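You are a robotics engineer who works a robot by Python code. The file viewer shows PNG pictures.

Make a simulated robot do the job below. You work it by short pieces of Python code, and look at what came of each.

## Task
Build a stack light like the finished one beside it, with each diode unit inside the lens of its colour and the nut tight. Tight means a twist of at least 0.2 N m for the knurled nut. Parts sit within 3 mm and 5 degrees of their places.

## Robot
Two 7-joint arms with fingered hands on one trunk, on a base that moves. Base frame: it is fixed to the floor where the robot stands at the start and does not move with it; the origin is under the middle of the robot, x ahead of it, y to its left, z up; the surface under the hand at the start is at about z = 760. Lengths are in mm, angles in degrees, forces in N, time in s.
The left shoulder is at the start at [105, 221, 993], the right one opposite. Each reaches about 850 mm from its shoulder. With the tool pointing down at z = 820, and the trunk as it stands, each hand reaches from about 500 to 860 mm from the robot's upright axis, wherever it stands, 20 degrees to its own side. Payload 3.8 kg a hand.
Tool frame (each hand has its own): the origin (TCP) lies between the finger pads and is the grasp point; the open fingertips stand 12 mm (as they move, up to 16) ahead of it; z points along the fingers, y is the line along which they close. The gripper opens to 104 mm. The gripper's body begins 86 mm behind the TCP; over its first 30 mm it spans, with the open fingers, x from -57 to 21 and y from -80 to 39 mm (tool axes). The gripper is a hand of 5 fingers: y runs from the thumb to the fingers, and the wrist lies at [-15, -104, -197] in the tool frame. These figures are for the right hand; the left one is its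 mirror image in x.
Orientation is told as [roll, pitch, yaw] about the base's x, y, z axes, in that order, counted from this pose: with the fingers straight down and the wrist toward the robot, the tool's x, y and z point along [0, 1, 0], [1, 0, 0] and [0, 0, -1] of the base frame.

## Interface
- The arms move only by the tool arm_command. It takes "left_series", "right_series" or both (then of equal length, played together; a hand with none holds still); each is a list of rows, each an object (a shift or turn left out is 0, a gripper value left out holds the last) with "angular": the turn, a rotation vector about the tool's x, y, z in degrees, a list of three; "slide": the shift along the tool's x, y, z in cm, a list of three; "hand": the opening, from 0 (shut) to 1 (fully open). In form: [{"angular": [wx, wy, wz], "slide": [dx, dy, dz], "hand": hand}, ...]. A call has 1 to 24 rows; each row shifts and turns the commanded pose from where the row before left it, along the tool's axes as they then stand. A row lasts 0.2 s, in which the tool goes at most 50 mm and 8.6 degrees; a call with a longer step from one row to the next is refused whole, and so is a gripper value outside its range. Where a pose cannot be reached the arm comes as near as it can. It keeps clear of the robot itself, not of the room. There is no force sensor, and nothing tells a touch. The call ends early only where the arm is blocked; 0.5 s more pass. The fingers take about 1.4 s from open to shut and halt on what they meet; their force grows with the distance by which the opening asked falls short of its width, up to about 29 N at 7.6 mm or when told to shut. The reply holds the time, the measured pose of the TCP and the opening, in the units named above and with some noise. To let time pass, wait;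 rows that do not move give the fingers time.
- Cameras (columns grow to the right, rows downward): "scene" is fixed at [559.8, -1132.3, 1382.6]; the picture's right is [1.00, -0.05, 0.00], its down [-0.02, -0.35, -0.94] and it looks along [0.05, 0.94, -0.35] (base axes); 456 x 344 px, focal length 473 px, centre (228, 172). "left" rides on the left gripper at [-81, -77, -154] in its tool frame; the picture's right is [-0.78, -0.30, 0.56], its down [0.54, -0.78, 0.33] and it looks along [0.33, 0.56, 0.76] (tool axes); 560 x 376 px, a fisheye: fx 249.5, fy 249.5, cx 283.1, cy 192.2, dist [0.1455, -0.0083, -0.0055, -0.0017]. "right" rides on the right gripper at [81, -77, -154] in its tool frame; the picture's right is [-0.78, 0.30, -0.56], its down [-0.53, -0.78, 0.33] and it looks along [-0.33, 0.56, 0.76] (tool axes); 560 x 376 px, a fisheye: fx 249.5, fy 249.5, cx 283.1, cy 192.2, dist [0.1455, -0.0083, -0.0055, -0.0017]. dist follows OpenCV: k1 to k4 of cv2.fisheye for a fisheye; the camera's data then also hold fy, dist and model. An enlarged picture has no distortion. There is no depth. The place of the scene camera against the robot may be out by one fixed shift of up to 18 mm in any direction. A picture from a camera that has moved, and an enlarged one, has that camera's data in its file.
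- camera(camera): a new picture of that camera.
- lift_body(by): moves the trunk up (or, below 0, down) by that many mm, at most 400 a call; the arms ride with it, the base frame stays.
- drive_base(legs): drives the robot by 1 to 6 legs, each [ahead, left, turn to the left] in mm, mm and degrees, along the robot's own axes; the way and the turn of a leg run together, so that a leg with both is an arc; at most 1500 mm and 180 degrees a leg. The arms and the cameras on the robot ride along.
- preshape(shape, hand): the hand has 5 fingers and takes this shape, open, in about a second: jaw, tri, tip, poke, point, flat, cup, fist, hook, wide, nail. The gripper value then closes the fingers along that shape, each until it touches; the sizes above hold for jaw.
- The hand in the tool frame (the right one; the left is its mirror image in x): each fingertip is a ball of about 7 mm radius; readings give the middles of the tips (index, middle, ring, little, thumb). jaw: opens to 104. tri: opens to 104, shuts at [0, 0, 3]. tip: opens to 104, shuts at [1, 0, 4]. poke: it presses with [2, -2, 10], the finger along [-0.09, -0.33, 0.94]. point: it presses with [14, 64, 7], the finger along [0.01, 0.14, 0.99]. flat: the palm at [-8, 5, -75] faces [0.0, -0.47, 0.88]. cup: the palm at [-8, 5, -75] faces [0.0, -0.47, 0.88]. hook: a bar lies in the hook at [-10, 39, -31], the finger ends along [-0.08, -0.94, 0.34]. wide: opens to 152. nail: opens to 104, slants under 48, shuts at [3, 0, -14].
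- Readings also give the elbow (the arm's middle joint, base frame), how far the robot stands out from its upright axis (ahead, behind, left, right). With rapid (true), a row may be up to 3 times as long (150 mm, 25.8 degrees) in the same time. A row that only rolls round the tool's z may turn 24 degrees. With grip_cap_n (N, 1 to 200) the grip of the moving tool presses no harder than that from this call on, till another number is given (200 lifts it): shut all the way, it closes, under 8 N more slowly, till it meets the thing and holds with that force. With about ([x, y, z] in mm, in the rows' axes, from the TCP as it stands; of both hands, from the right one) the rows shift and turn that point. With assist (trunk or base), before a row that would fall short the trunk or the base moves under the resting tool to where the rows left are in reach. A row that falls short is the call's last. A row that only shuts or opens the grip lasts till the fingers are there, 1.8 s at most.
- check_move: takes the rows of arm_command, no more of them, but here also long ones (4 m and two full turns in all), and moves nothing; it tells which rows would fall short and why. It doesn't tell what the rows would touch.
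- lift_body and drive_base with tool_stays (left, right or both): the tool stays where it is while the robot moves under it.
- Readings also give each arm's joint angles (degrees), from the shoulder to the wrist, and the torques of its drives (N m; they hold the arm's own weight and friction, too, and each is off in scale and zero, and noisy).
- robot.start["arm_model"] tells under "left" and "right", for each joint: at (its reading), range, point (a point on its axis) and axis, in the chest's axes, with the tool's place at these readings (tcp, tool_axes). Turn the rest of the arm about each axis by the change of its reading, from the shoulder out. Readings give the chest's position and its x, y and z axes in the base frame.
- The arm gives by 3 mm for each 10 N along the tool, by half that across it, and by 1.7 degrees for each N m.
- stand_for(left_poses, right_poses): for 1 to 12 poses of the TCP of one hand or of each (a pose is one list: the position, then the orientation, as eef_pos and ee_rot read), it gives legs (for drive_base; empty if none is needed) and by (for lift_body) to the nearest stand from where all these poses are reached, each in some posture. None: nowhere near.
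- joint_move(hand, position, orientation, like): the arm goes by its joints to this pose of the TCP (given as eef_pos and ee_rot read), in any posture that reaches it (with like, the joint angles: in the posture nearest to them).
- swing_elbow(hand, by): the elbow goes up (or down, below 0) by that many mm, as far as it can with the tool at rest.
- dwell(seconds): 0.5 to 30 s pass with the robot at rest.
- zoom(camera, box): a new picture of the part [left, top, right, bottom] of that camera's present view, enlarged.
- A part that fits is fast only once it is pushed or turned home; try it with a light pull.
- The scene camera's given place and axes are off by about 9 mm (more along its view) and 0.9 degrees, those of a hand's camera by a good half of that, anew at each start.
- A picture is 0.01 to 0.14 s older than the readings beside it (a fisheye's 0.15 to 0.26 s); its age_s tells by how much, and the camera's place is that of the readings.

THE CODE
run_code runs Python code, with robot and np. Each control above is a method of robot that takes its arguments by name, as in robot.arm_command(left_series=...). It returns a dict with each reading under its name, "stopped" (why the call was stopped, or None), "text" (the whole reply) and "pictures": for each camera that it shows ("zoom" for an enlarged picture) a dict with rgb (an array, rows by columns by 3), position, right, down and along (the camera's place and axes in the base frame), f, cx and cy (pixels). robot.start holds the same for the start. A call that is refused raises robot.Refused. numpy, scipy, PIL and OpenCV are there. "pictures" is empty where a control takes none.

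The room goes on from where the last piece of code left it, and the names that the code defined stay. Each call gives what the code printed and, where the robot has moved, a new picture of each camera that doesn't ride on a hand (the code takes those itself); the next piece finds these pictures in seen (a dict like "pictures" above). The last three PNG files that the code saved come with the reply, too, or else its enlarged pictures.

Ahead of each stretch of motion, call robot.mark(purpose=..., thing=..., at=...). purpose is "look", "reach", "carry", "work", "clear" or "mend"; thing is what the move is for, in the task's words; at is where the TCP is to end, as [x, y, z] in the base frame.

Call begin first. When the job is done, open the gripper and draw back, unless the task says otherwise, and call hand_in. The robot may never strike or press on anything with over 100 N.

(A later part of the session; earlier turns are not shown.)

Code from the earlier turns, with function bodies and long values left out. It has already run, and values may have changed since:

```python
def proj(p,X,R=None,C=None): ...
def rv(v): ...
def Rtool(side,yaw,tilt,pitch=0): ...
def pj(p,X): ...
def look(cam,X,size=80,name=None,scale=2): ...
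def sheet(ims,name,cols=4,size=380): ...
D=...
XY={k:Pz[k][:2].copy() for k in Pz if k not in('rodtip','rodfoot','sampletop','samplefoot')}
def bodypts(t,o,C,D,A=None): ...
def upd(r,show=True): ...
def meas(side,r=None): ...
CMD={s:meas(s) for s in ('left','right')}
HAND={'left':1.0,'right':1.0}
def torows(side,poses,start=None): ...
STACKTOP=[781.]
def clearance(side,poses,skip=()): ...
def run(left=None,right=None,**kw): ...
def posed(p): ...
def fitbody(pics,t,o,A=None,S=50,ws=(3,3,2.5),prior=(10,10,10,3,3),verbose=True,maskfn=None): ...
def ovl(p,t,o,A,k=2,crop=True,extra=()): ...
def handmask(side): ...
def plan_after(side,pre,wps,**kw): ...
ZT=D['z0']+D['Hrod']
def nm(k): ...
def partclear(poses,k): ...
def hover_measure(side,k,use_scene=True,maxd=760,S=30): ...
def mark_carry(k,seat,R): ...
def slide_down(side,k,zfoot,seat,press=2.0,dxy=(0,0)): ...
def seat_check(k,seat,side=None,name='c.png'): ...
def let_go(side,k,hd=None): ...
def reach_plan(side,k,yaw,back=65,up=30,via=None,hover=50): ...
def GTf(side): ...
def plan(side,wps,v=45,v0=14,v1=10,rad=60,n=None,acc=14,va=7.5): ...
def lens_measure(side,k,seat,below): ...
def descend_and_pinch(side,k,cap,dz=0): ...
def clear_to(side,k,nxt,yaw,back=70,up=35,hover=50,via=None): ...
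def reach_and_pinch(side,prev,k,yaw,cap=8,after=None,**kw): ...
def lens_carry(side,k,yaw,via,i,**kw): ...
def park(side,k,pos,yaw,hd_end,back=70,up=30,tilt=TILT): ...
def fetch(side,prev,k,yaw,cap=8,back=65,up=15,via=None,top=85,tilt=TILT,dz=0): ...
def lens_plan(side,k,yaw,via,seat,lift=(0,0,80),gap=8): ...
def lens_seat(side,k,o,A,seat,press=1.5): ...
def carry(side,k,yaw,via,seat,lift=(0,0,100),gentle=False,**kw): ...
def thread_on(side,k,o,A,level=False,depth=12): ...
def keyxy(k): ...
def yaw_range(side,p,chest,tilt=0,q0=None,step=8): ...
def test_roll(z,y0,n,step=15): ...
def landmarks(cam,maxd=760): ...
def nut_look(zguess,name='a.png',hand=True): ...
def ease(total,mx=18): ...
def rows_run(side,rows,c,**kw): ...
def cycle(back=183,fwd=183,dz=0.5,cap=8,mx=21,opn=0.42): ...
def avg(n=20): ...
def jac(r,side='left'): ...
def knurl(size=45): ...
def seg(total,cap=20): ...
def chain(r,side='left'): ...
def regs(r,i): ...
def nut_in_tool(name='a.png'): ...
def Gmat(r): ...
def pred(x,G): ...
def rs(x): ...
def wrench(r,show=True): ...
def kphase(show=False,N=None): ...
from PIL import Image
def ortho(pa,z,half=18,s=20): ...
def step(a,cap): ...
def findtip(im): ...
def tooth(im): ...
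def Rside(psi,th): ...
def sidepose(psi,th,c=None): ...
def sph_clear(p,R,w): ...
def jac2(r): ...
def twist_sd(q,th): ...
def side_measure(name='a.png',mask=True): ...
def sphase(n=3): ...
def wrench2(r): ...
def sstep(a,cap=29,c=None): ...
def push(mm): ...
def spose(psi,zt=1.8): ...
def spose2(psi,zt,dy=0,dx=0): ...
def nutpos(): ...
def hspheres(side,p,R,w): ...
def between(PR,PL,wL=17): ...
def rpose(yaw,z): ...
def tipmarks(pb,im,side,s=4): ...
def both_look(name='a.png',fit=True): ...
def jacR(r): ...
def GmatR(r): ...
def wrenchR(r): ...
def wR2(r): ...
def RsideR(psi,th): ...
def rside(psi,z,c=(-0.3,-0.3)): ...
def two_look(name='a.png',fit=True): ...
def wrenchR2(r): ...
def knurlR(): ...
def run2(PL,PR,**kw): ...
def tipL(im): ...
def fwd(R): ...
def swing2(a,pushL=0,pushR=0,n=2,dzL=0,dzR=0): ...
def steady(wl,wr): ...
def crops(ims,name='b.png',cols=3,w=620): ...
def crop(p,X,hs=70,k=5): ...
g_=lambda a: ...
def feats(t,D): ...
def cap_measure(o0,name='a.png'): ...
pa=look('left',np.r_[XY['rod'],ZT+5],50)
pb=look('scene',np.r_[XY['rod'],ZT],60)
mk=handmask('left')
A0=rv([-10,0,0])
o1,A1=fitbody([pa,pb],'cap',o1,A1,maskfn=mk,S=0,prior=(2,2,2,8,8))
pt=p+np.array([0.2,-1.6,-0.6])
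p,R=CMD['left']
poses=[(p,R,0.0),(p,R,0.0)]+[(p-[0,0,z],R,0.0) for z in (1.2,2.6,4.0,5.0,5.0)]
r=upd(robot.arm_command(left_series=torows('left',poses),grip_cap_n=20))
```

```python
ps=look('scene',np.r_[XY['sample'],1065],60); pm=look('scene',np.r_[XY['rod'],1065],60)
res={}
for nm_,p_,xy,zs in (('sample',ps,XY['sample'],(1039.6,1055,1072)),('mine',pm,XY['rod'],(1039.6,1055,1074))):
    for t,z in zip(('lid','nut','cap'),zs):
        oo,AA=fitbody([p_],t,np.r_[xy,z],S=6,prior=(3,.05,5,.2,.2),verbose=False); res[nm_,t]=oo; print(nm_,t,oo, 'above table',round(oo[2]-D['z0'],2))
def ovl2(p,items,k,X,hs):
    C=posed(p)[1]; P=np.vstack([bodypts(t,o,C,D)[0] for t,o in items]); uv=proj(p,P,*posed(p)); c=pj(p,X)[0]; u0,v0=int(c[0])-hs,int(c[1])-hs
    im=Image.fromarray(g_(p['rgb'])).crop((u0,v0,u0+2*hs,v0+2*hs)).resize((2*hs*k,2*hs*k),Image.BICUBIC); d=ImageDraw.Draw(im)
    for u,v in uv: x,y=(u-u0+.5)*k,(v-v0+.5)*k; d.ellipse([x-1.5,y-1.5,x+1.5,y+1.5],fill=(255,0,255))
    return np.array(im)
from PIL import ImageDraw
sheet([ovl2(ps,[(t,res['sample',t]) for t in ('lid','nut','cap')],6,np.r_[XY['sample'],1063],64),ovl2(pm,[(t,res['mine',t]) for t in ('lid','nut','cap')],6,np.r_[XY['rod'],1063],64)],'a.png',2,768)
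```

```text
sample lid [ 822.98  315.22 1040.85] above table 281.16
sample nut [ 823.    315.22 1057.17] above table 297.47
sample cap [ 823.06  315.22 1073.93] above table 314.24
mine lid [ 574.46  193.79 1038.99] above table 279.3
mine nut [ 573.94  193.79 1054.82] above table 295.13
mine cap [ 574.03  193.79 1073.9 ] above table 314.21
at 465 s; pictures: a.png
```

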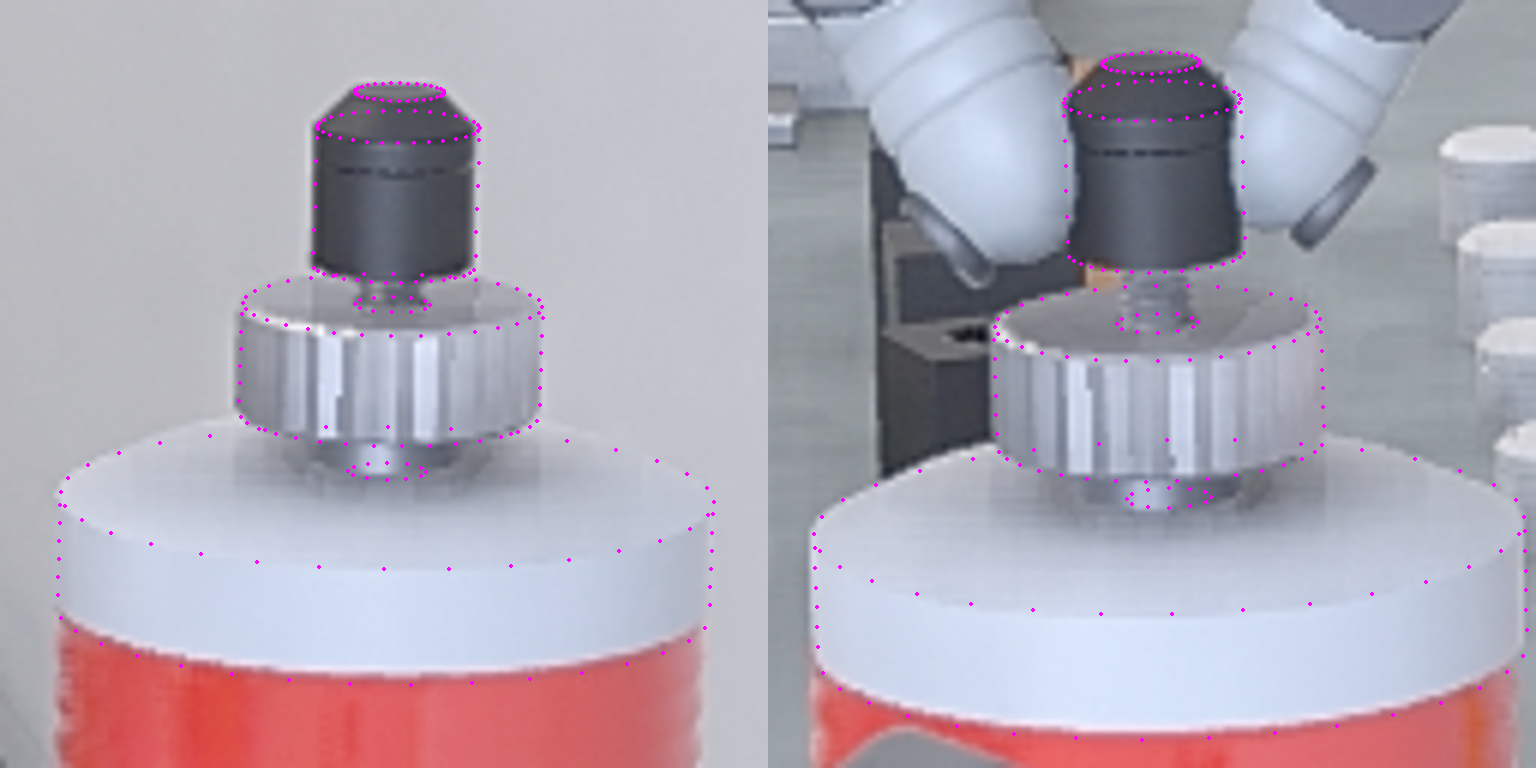

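```python
p,R=CMD['left']; p1=p+[0,0,4.5]
pre=[(p1,R,0.0),(p1,R,0.34)]
Lp=plan_after('left',pre,[(p1+[0,4,40],R,0.4),(np.array([570,330,1120.]),None,0.5),(np.array([560,480,1040.]),Rtool('left',0,28),0.6)],rad=[30,90],v0=12,v1=10)
STACKTOP[0]=ZT+7; w=clearance('left',Lp[2:]); STACKTOP[0]=ZT-27.5; w=clearance('left',Lp)
for tgt,yaw in (((450,-260,910),-15),((450,-300,910),-25),((470,-260,900),0),((430,-330,910),-30)):
    Rp=plan('right',[(np.array(tgt,float),Rtool('right',yaw,28),0.6)],v=35); print(tgt,yaw); w=clearance('right',Rp)
    print(robot.check_move(right_series=torows('right',Rp))['text'][:300])
print(robot.check_move(left_series=torows('left',Lp))['text'][:300])
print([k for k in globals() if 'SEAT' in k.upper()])
```

```text
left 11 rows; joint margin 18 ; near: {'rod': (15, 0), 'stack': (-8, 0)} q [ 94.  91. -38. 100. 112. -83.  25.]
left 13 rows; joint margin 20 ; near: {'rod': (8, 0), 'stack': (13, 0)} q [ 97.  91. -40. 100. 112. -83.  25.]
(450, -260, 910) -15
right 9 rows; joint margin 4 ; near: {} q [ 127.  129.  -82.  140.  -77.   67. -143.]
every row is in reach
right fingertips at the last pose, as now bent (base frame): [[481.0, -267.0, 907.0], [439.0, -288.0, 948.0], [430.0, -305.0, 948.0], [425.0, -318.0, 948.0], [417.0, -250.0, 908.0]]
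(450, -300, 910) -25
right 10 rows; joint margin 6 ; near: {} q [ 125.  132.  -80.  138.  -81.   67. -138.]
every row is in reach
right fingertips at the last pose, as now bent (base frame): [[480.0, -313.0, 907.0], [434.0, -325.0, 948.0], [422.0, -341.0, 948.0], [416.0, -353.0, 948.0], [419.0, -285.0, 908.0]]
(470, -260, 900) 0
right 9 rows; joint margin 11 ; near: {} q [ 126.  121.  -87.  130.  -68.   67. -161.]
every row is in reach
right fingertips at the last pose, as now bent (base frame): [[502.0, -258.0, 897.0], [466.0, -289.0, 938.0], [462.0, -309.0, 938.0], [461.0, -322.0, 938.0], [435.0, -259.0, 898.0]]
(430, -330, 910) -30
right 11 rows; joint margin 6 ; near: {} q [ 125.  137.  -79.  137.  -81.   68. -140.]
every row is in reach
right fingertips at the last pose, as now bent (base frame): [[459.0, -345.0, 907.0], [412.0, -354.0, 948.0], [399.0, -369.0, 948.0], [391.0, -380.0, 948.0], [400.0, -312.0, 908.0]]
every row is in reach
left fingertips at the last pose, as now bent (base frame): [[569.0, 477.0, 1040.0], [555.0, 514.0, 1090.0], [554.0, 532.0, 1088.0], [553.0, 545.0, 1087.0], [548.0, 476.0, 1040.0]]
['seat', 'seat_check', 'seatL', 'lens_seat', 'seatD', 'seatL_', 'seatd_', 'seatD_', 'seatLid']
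at 465 s; pictures: scene
```

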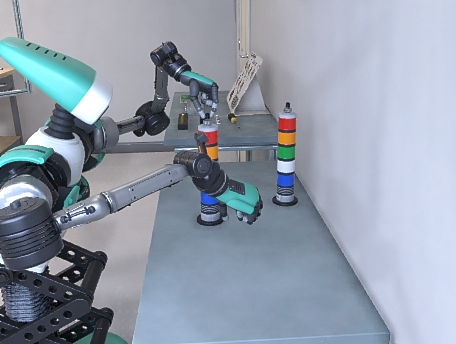

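```python
Rp=[(CMD['right'][0],CMD['right'][1],HAND['right'])]*2+plan('right',[(np.array([480,-280,900.]),Rtool('right',-5,28),0.6)],v=30)
w=clearance('right',Rp); print(len(Lp),len(Rp))
robot.mark(purpose='clear',thing='cap',at=Lp[-1][0].round(1).tolist())
r=run(left=Lp,right=Rp)
ps=look('scene',np.r_[XY['sample'],1065],60); pm=look('scene',np.r_[XY['rod'],1065],60)
for nm_,p_,xy,zs in (('sample',ps,XY['sample'],(1040.8,1057,1074)),('mine',pm,XY['rod'],(1039.6,1055,1074))):
    for t,z in zip(('lid','nut','cap'),zs):
        oo,AA=fitbody([p_],t,np.r_[xy,z],S=6,prior=(3,.05,5,3,3),verbose=False); res[nm_,t]=oo; print(nm_,t,oo-np.r_[xy,D['z0']],'lean',np.degrees(AA[:2,2]))
print(sphase()[:2])
pz=robot.zoom(camera='scene',box=[160,95,340,231])['pictures']['zoom']; Image.fromarray(pz['rgb']).resize((1368,1032),Image.BICUBIC).save('b.png')
sheet([g_(crop(ps,np.r_[XY['sample'],1063],64,6)),g_(crop(pm,np.r_[XY['rod'],1063],64,6))],'a.png',2,768)
```

```text
right 12 rows; joint margin 13 ; near: {} q [ 123.  121.  -85.  128.  -70.   65. -159.]
13 12
t=468.5 left at [ 556.7  480.5 1041.5] off [-3.3  0.5  1.5] rot [-0.3 -0.3  0.3] open 63.0 tips [-0.6, 37.8, 4.3] [-0.1, -39.1, 3.3]
t=468.5 right at [ 479.4 -280.3  901.2] off [-0.6 -0.3  1.2] rot [ 0.19 -0.12  0.2 ] open 62.6 tips [0.0, 38.7, 4.3] [-0.4, -38.8, 3.7]
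sample lid [  0.11   0.   281.18] lean [0.29 0.61]
sample nut [ -0.05  -0.   297.28] lean [0.31 1.56]
sample cap [ -0.09   0.   313.93] lean [1.19 3.99]
mine lid [  0.34   0.   279.36] lean [ 0.58 -0.78]
mine nut [  0.04  -0.   295.14] lean [-0.78  0.44]
mine cap [ -0.28  -0.   314.05] lean [0.82 2.12]
(-7.2, 5.5)
at 468 s; pictures: scene, b.png, a.png
```

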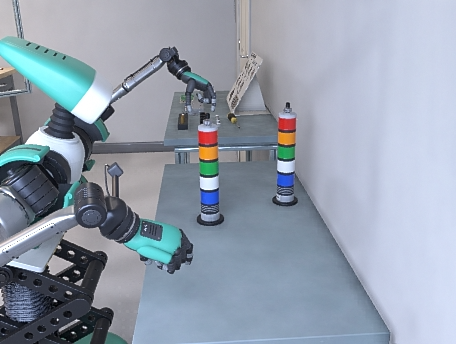

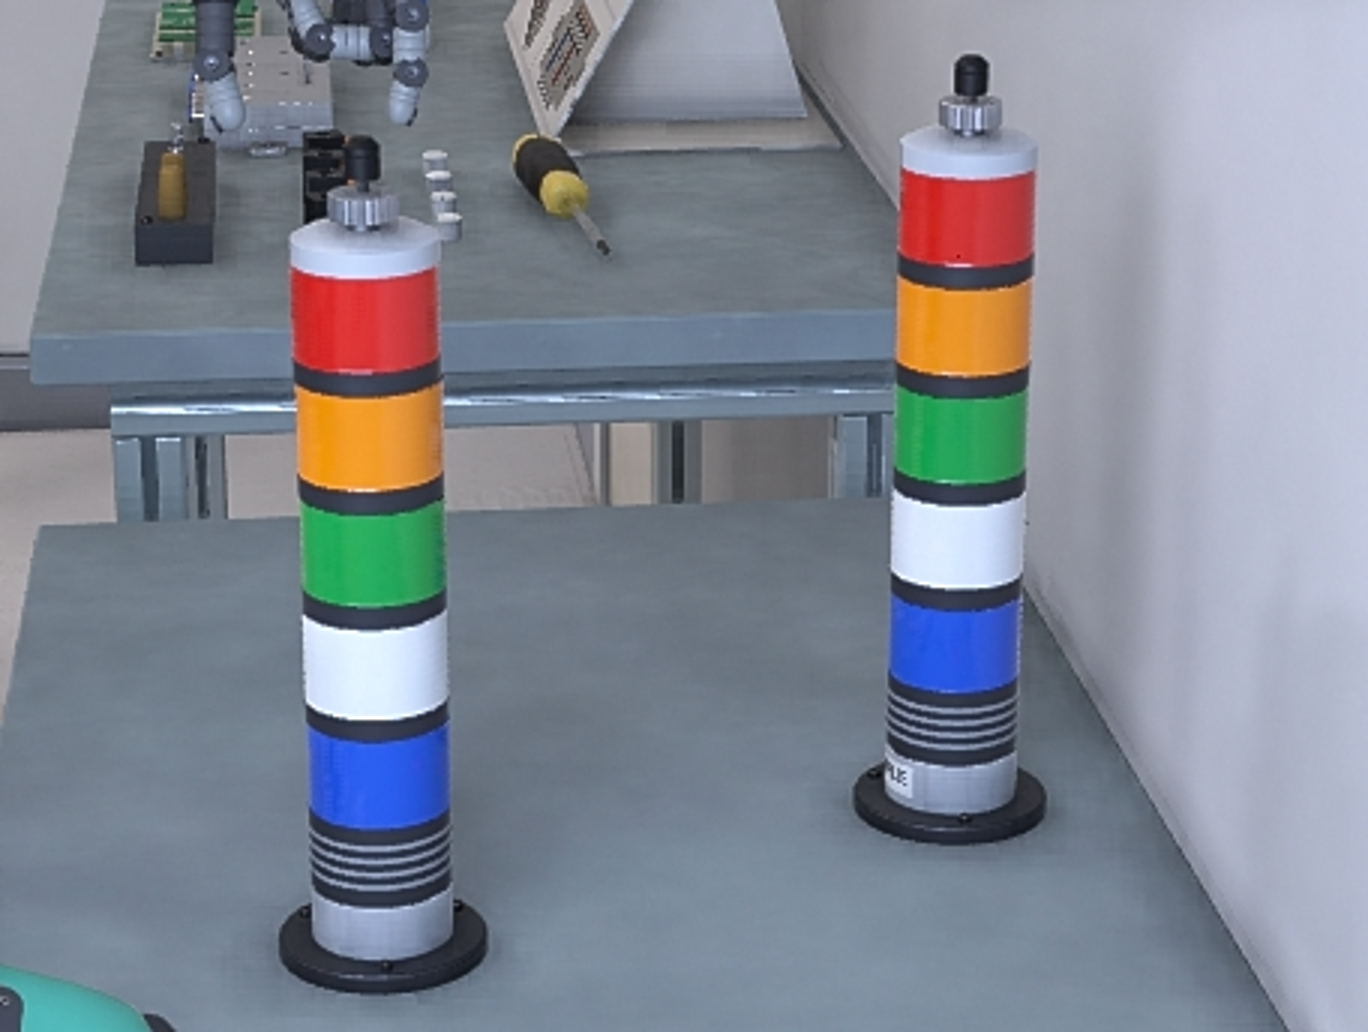

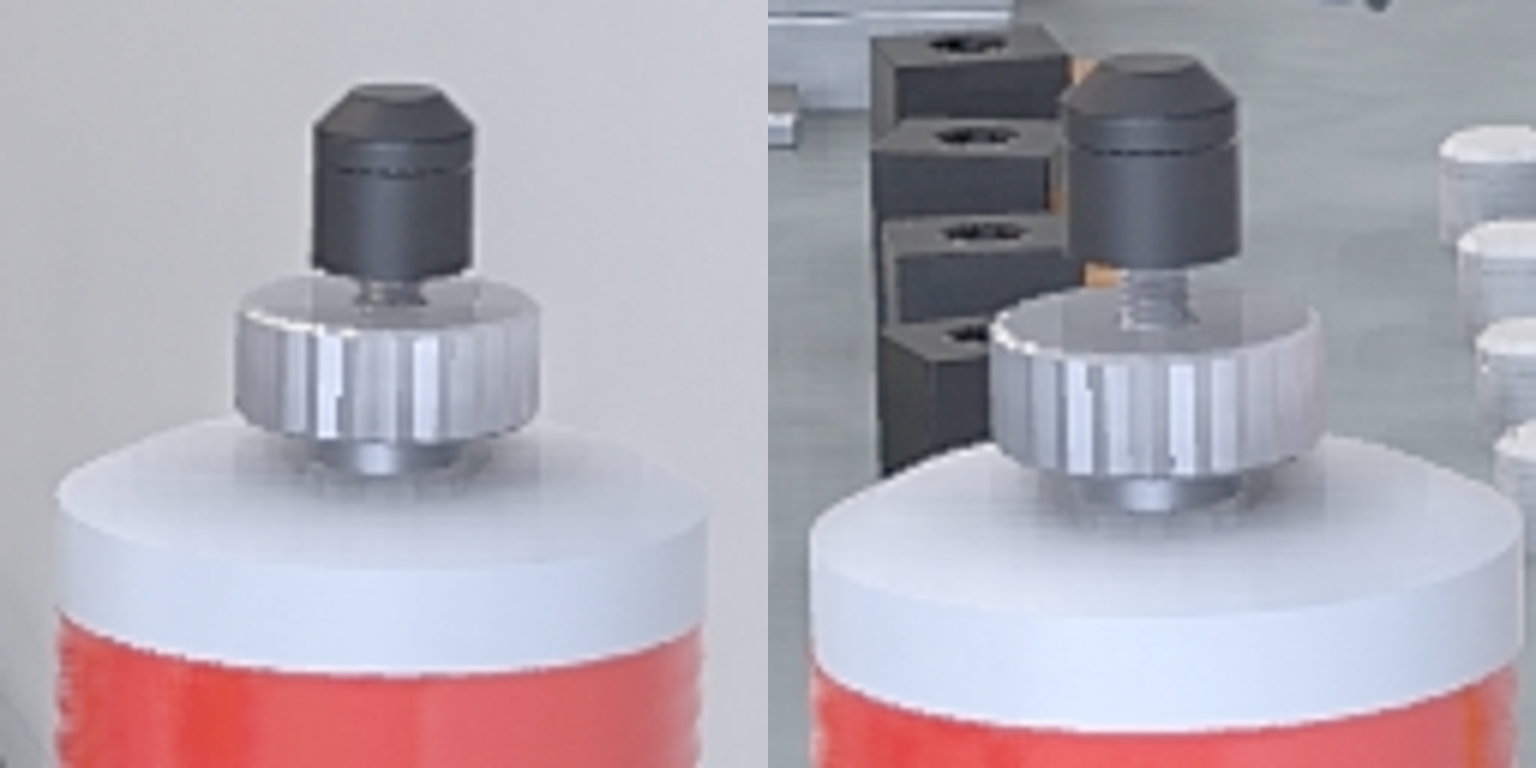

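```python
from scipy.ndimage import map_coordinates, gaussian_filter1d
from scipy.signal import find_peaks
def profile(xy):
    zs=np.arange(5,300,0.1); out=np.zeros((len(zs),3)); wt=np.zeros(len(zs))
    for zc in (50,150,250):
        p=look('scene',np.r_[xy,D['z0']+zc],60); R,C=posed(p); a0=np.arctan2(C[1]-xy[1],C[0]-xy[0]); acc=np.zeros((len(zs),3)); ok=np.ones(len(zs),bool)
        for da in np.radians(np.linspace(-25,25,21)):
            X=np.c_[np.tile(xy+27.8*np.array([np.cos(a0+da),np.sin(a0+da)]),(len(zs),1)),D['z0']+zs]; uv=proj(p,X,R,C)
            ok&=(uv[:,1]>3)&(uv[:,1]<340)
            acc+=np.stack([map_coordinates(p['rgb'][...,c].astype(float),[uv[:,1],uv[:,0]],order=1,mode='nearest') for c in range(3)],1)/21
        sel=ok&(abs(zs-zc)<=50); out[sel]=acc[sel]; wt[sel]=1
    g=np.linalg.norm(gaussian_filter1d(out,4,axis=0,order=1),axis=1); pk,_=find_peaks(g,height=1.2,distance=15)
    return zs,out,zs[pk]
zs,a,ea=profile(np.array(XY['sample'])); zs,b,eb=profile(np.array(XY['rod']))
print('sample',ea); print('mine  ',eb)
for z in ea:
    j=np.argmin(abs(eb-z)); print(round(z,1),round(eb[j]-z,1),end=' | ')
im=np.concatenate([np.repeat(a[::-1,None],60,1),np.repeat(b[::-1,None],60,1)],1).astype(np.uint8); Image.fromarray(np.transpose(im,(1,0,2))).resize((1475,240)).save('a.png')
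pl=robot.camera(camera='left')['pictures']['left']; pr=robot.camera(camera='right')['pictures']['right']; sheet([pl['rgb'],pr['rgb']],'b.png',2,700)
```

```text
sample [  8.6  30.5  38.2  40.4  43.7  45.9  49.2  51.3  54.7  56.9  64.4 100.5 110.5 146.7 156.7 192.8 202.8 238.9 249.  285.  294.2 297.2 299.2]
mine   [  8.6  30.6  38.3  40.4  43.8  45.9  49.3  51.5  54.8  56.9  64.3 100.1 109.4 145.7 155.5 191.5 201.4 237.5 247.  283.  292.1 298.1]
8.6 0.0 | 30.5 0.1 | 38.2 0.1 | 40.4 0.0 | 43.7 0.1 | 45.9 0.0 | 49.2 0.1 | 51.3 0.2 | 54.7 0.1 | 56.9 0.0 | 64.4 -0.1 | 100.5 -0.4 | 110.5 -1.1 | 146.7 -1.0 | 156.7 -1.2 | 192.8 -1.3 | 202.8 -1.4 | 238.9 -1.4 | 249.0 -2.0 | 285.0 -2.0 | 294.2 -2.1 | 297.2 0.9 | 299.2 -1.1 |
at 468 s; pictures: a.png, b.png
```

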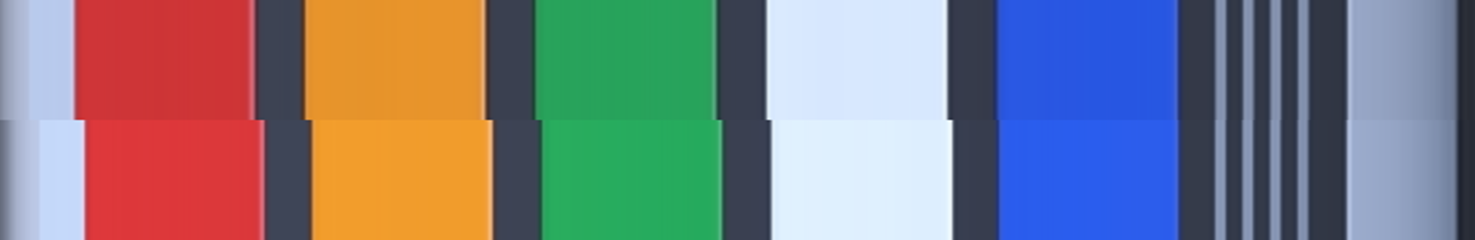

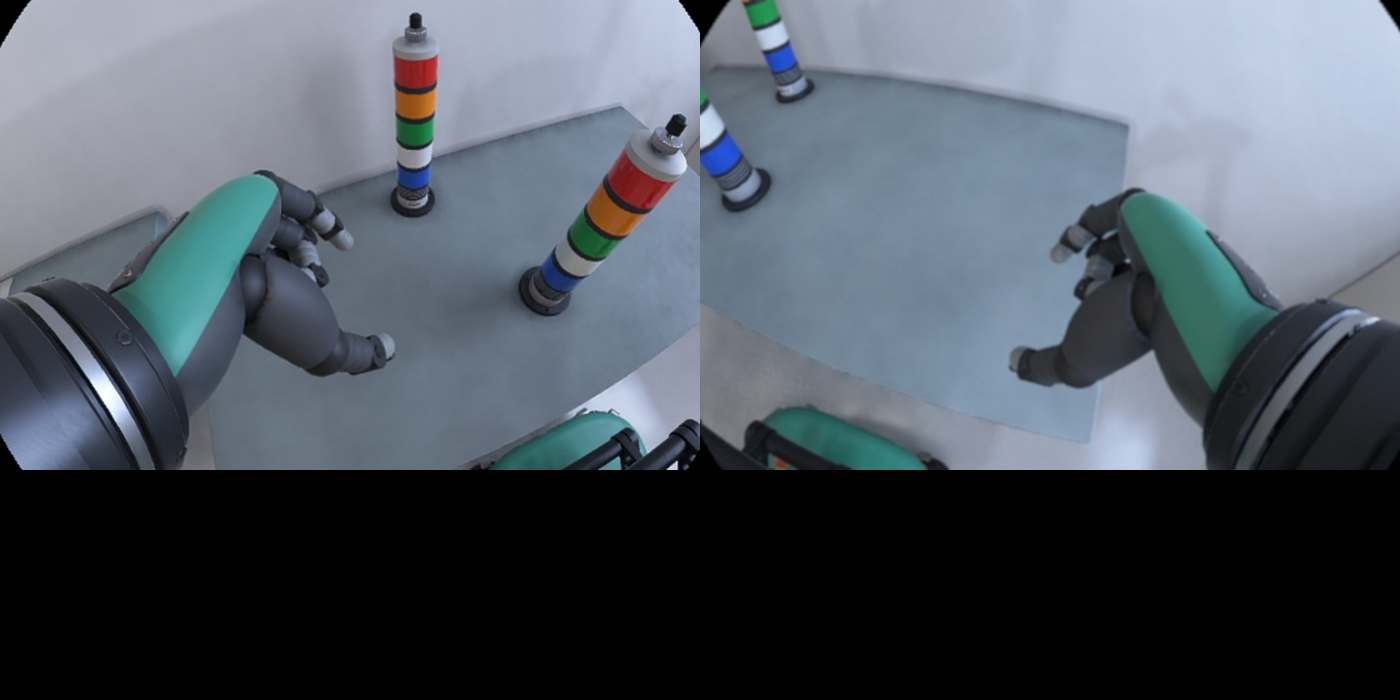

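Request:
hand_in()

```text
Handed in.
```

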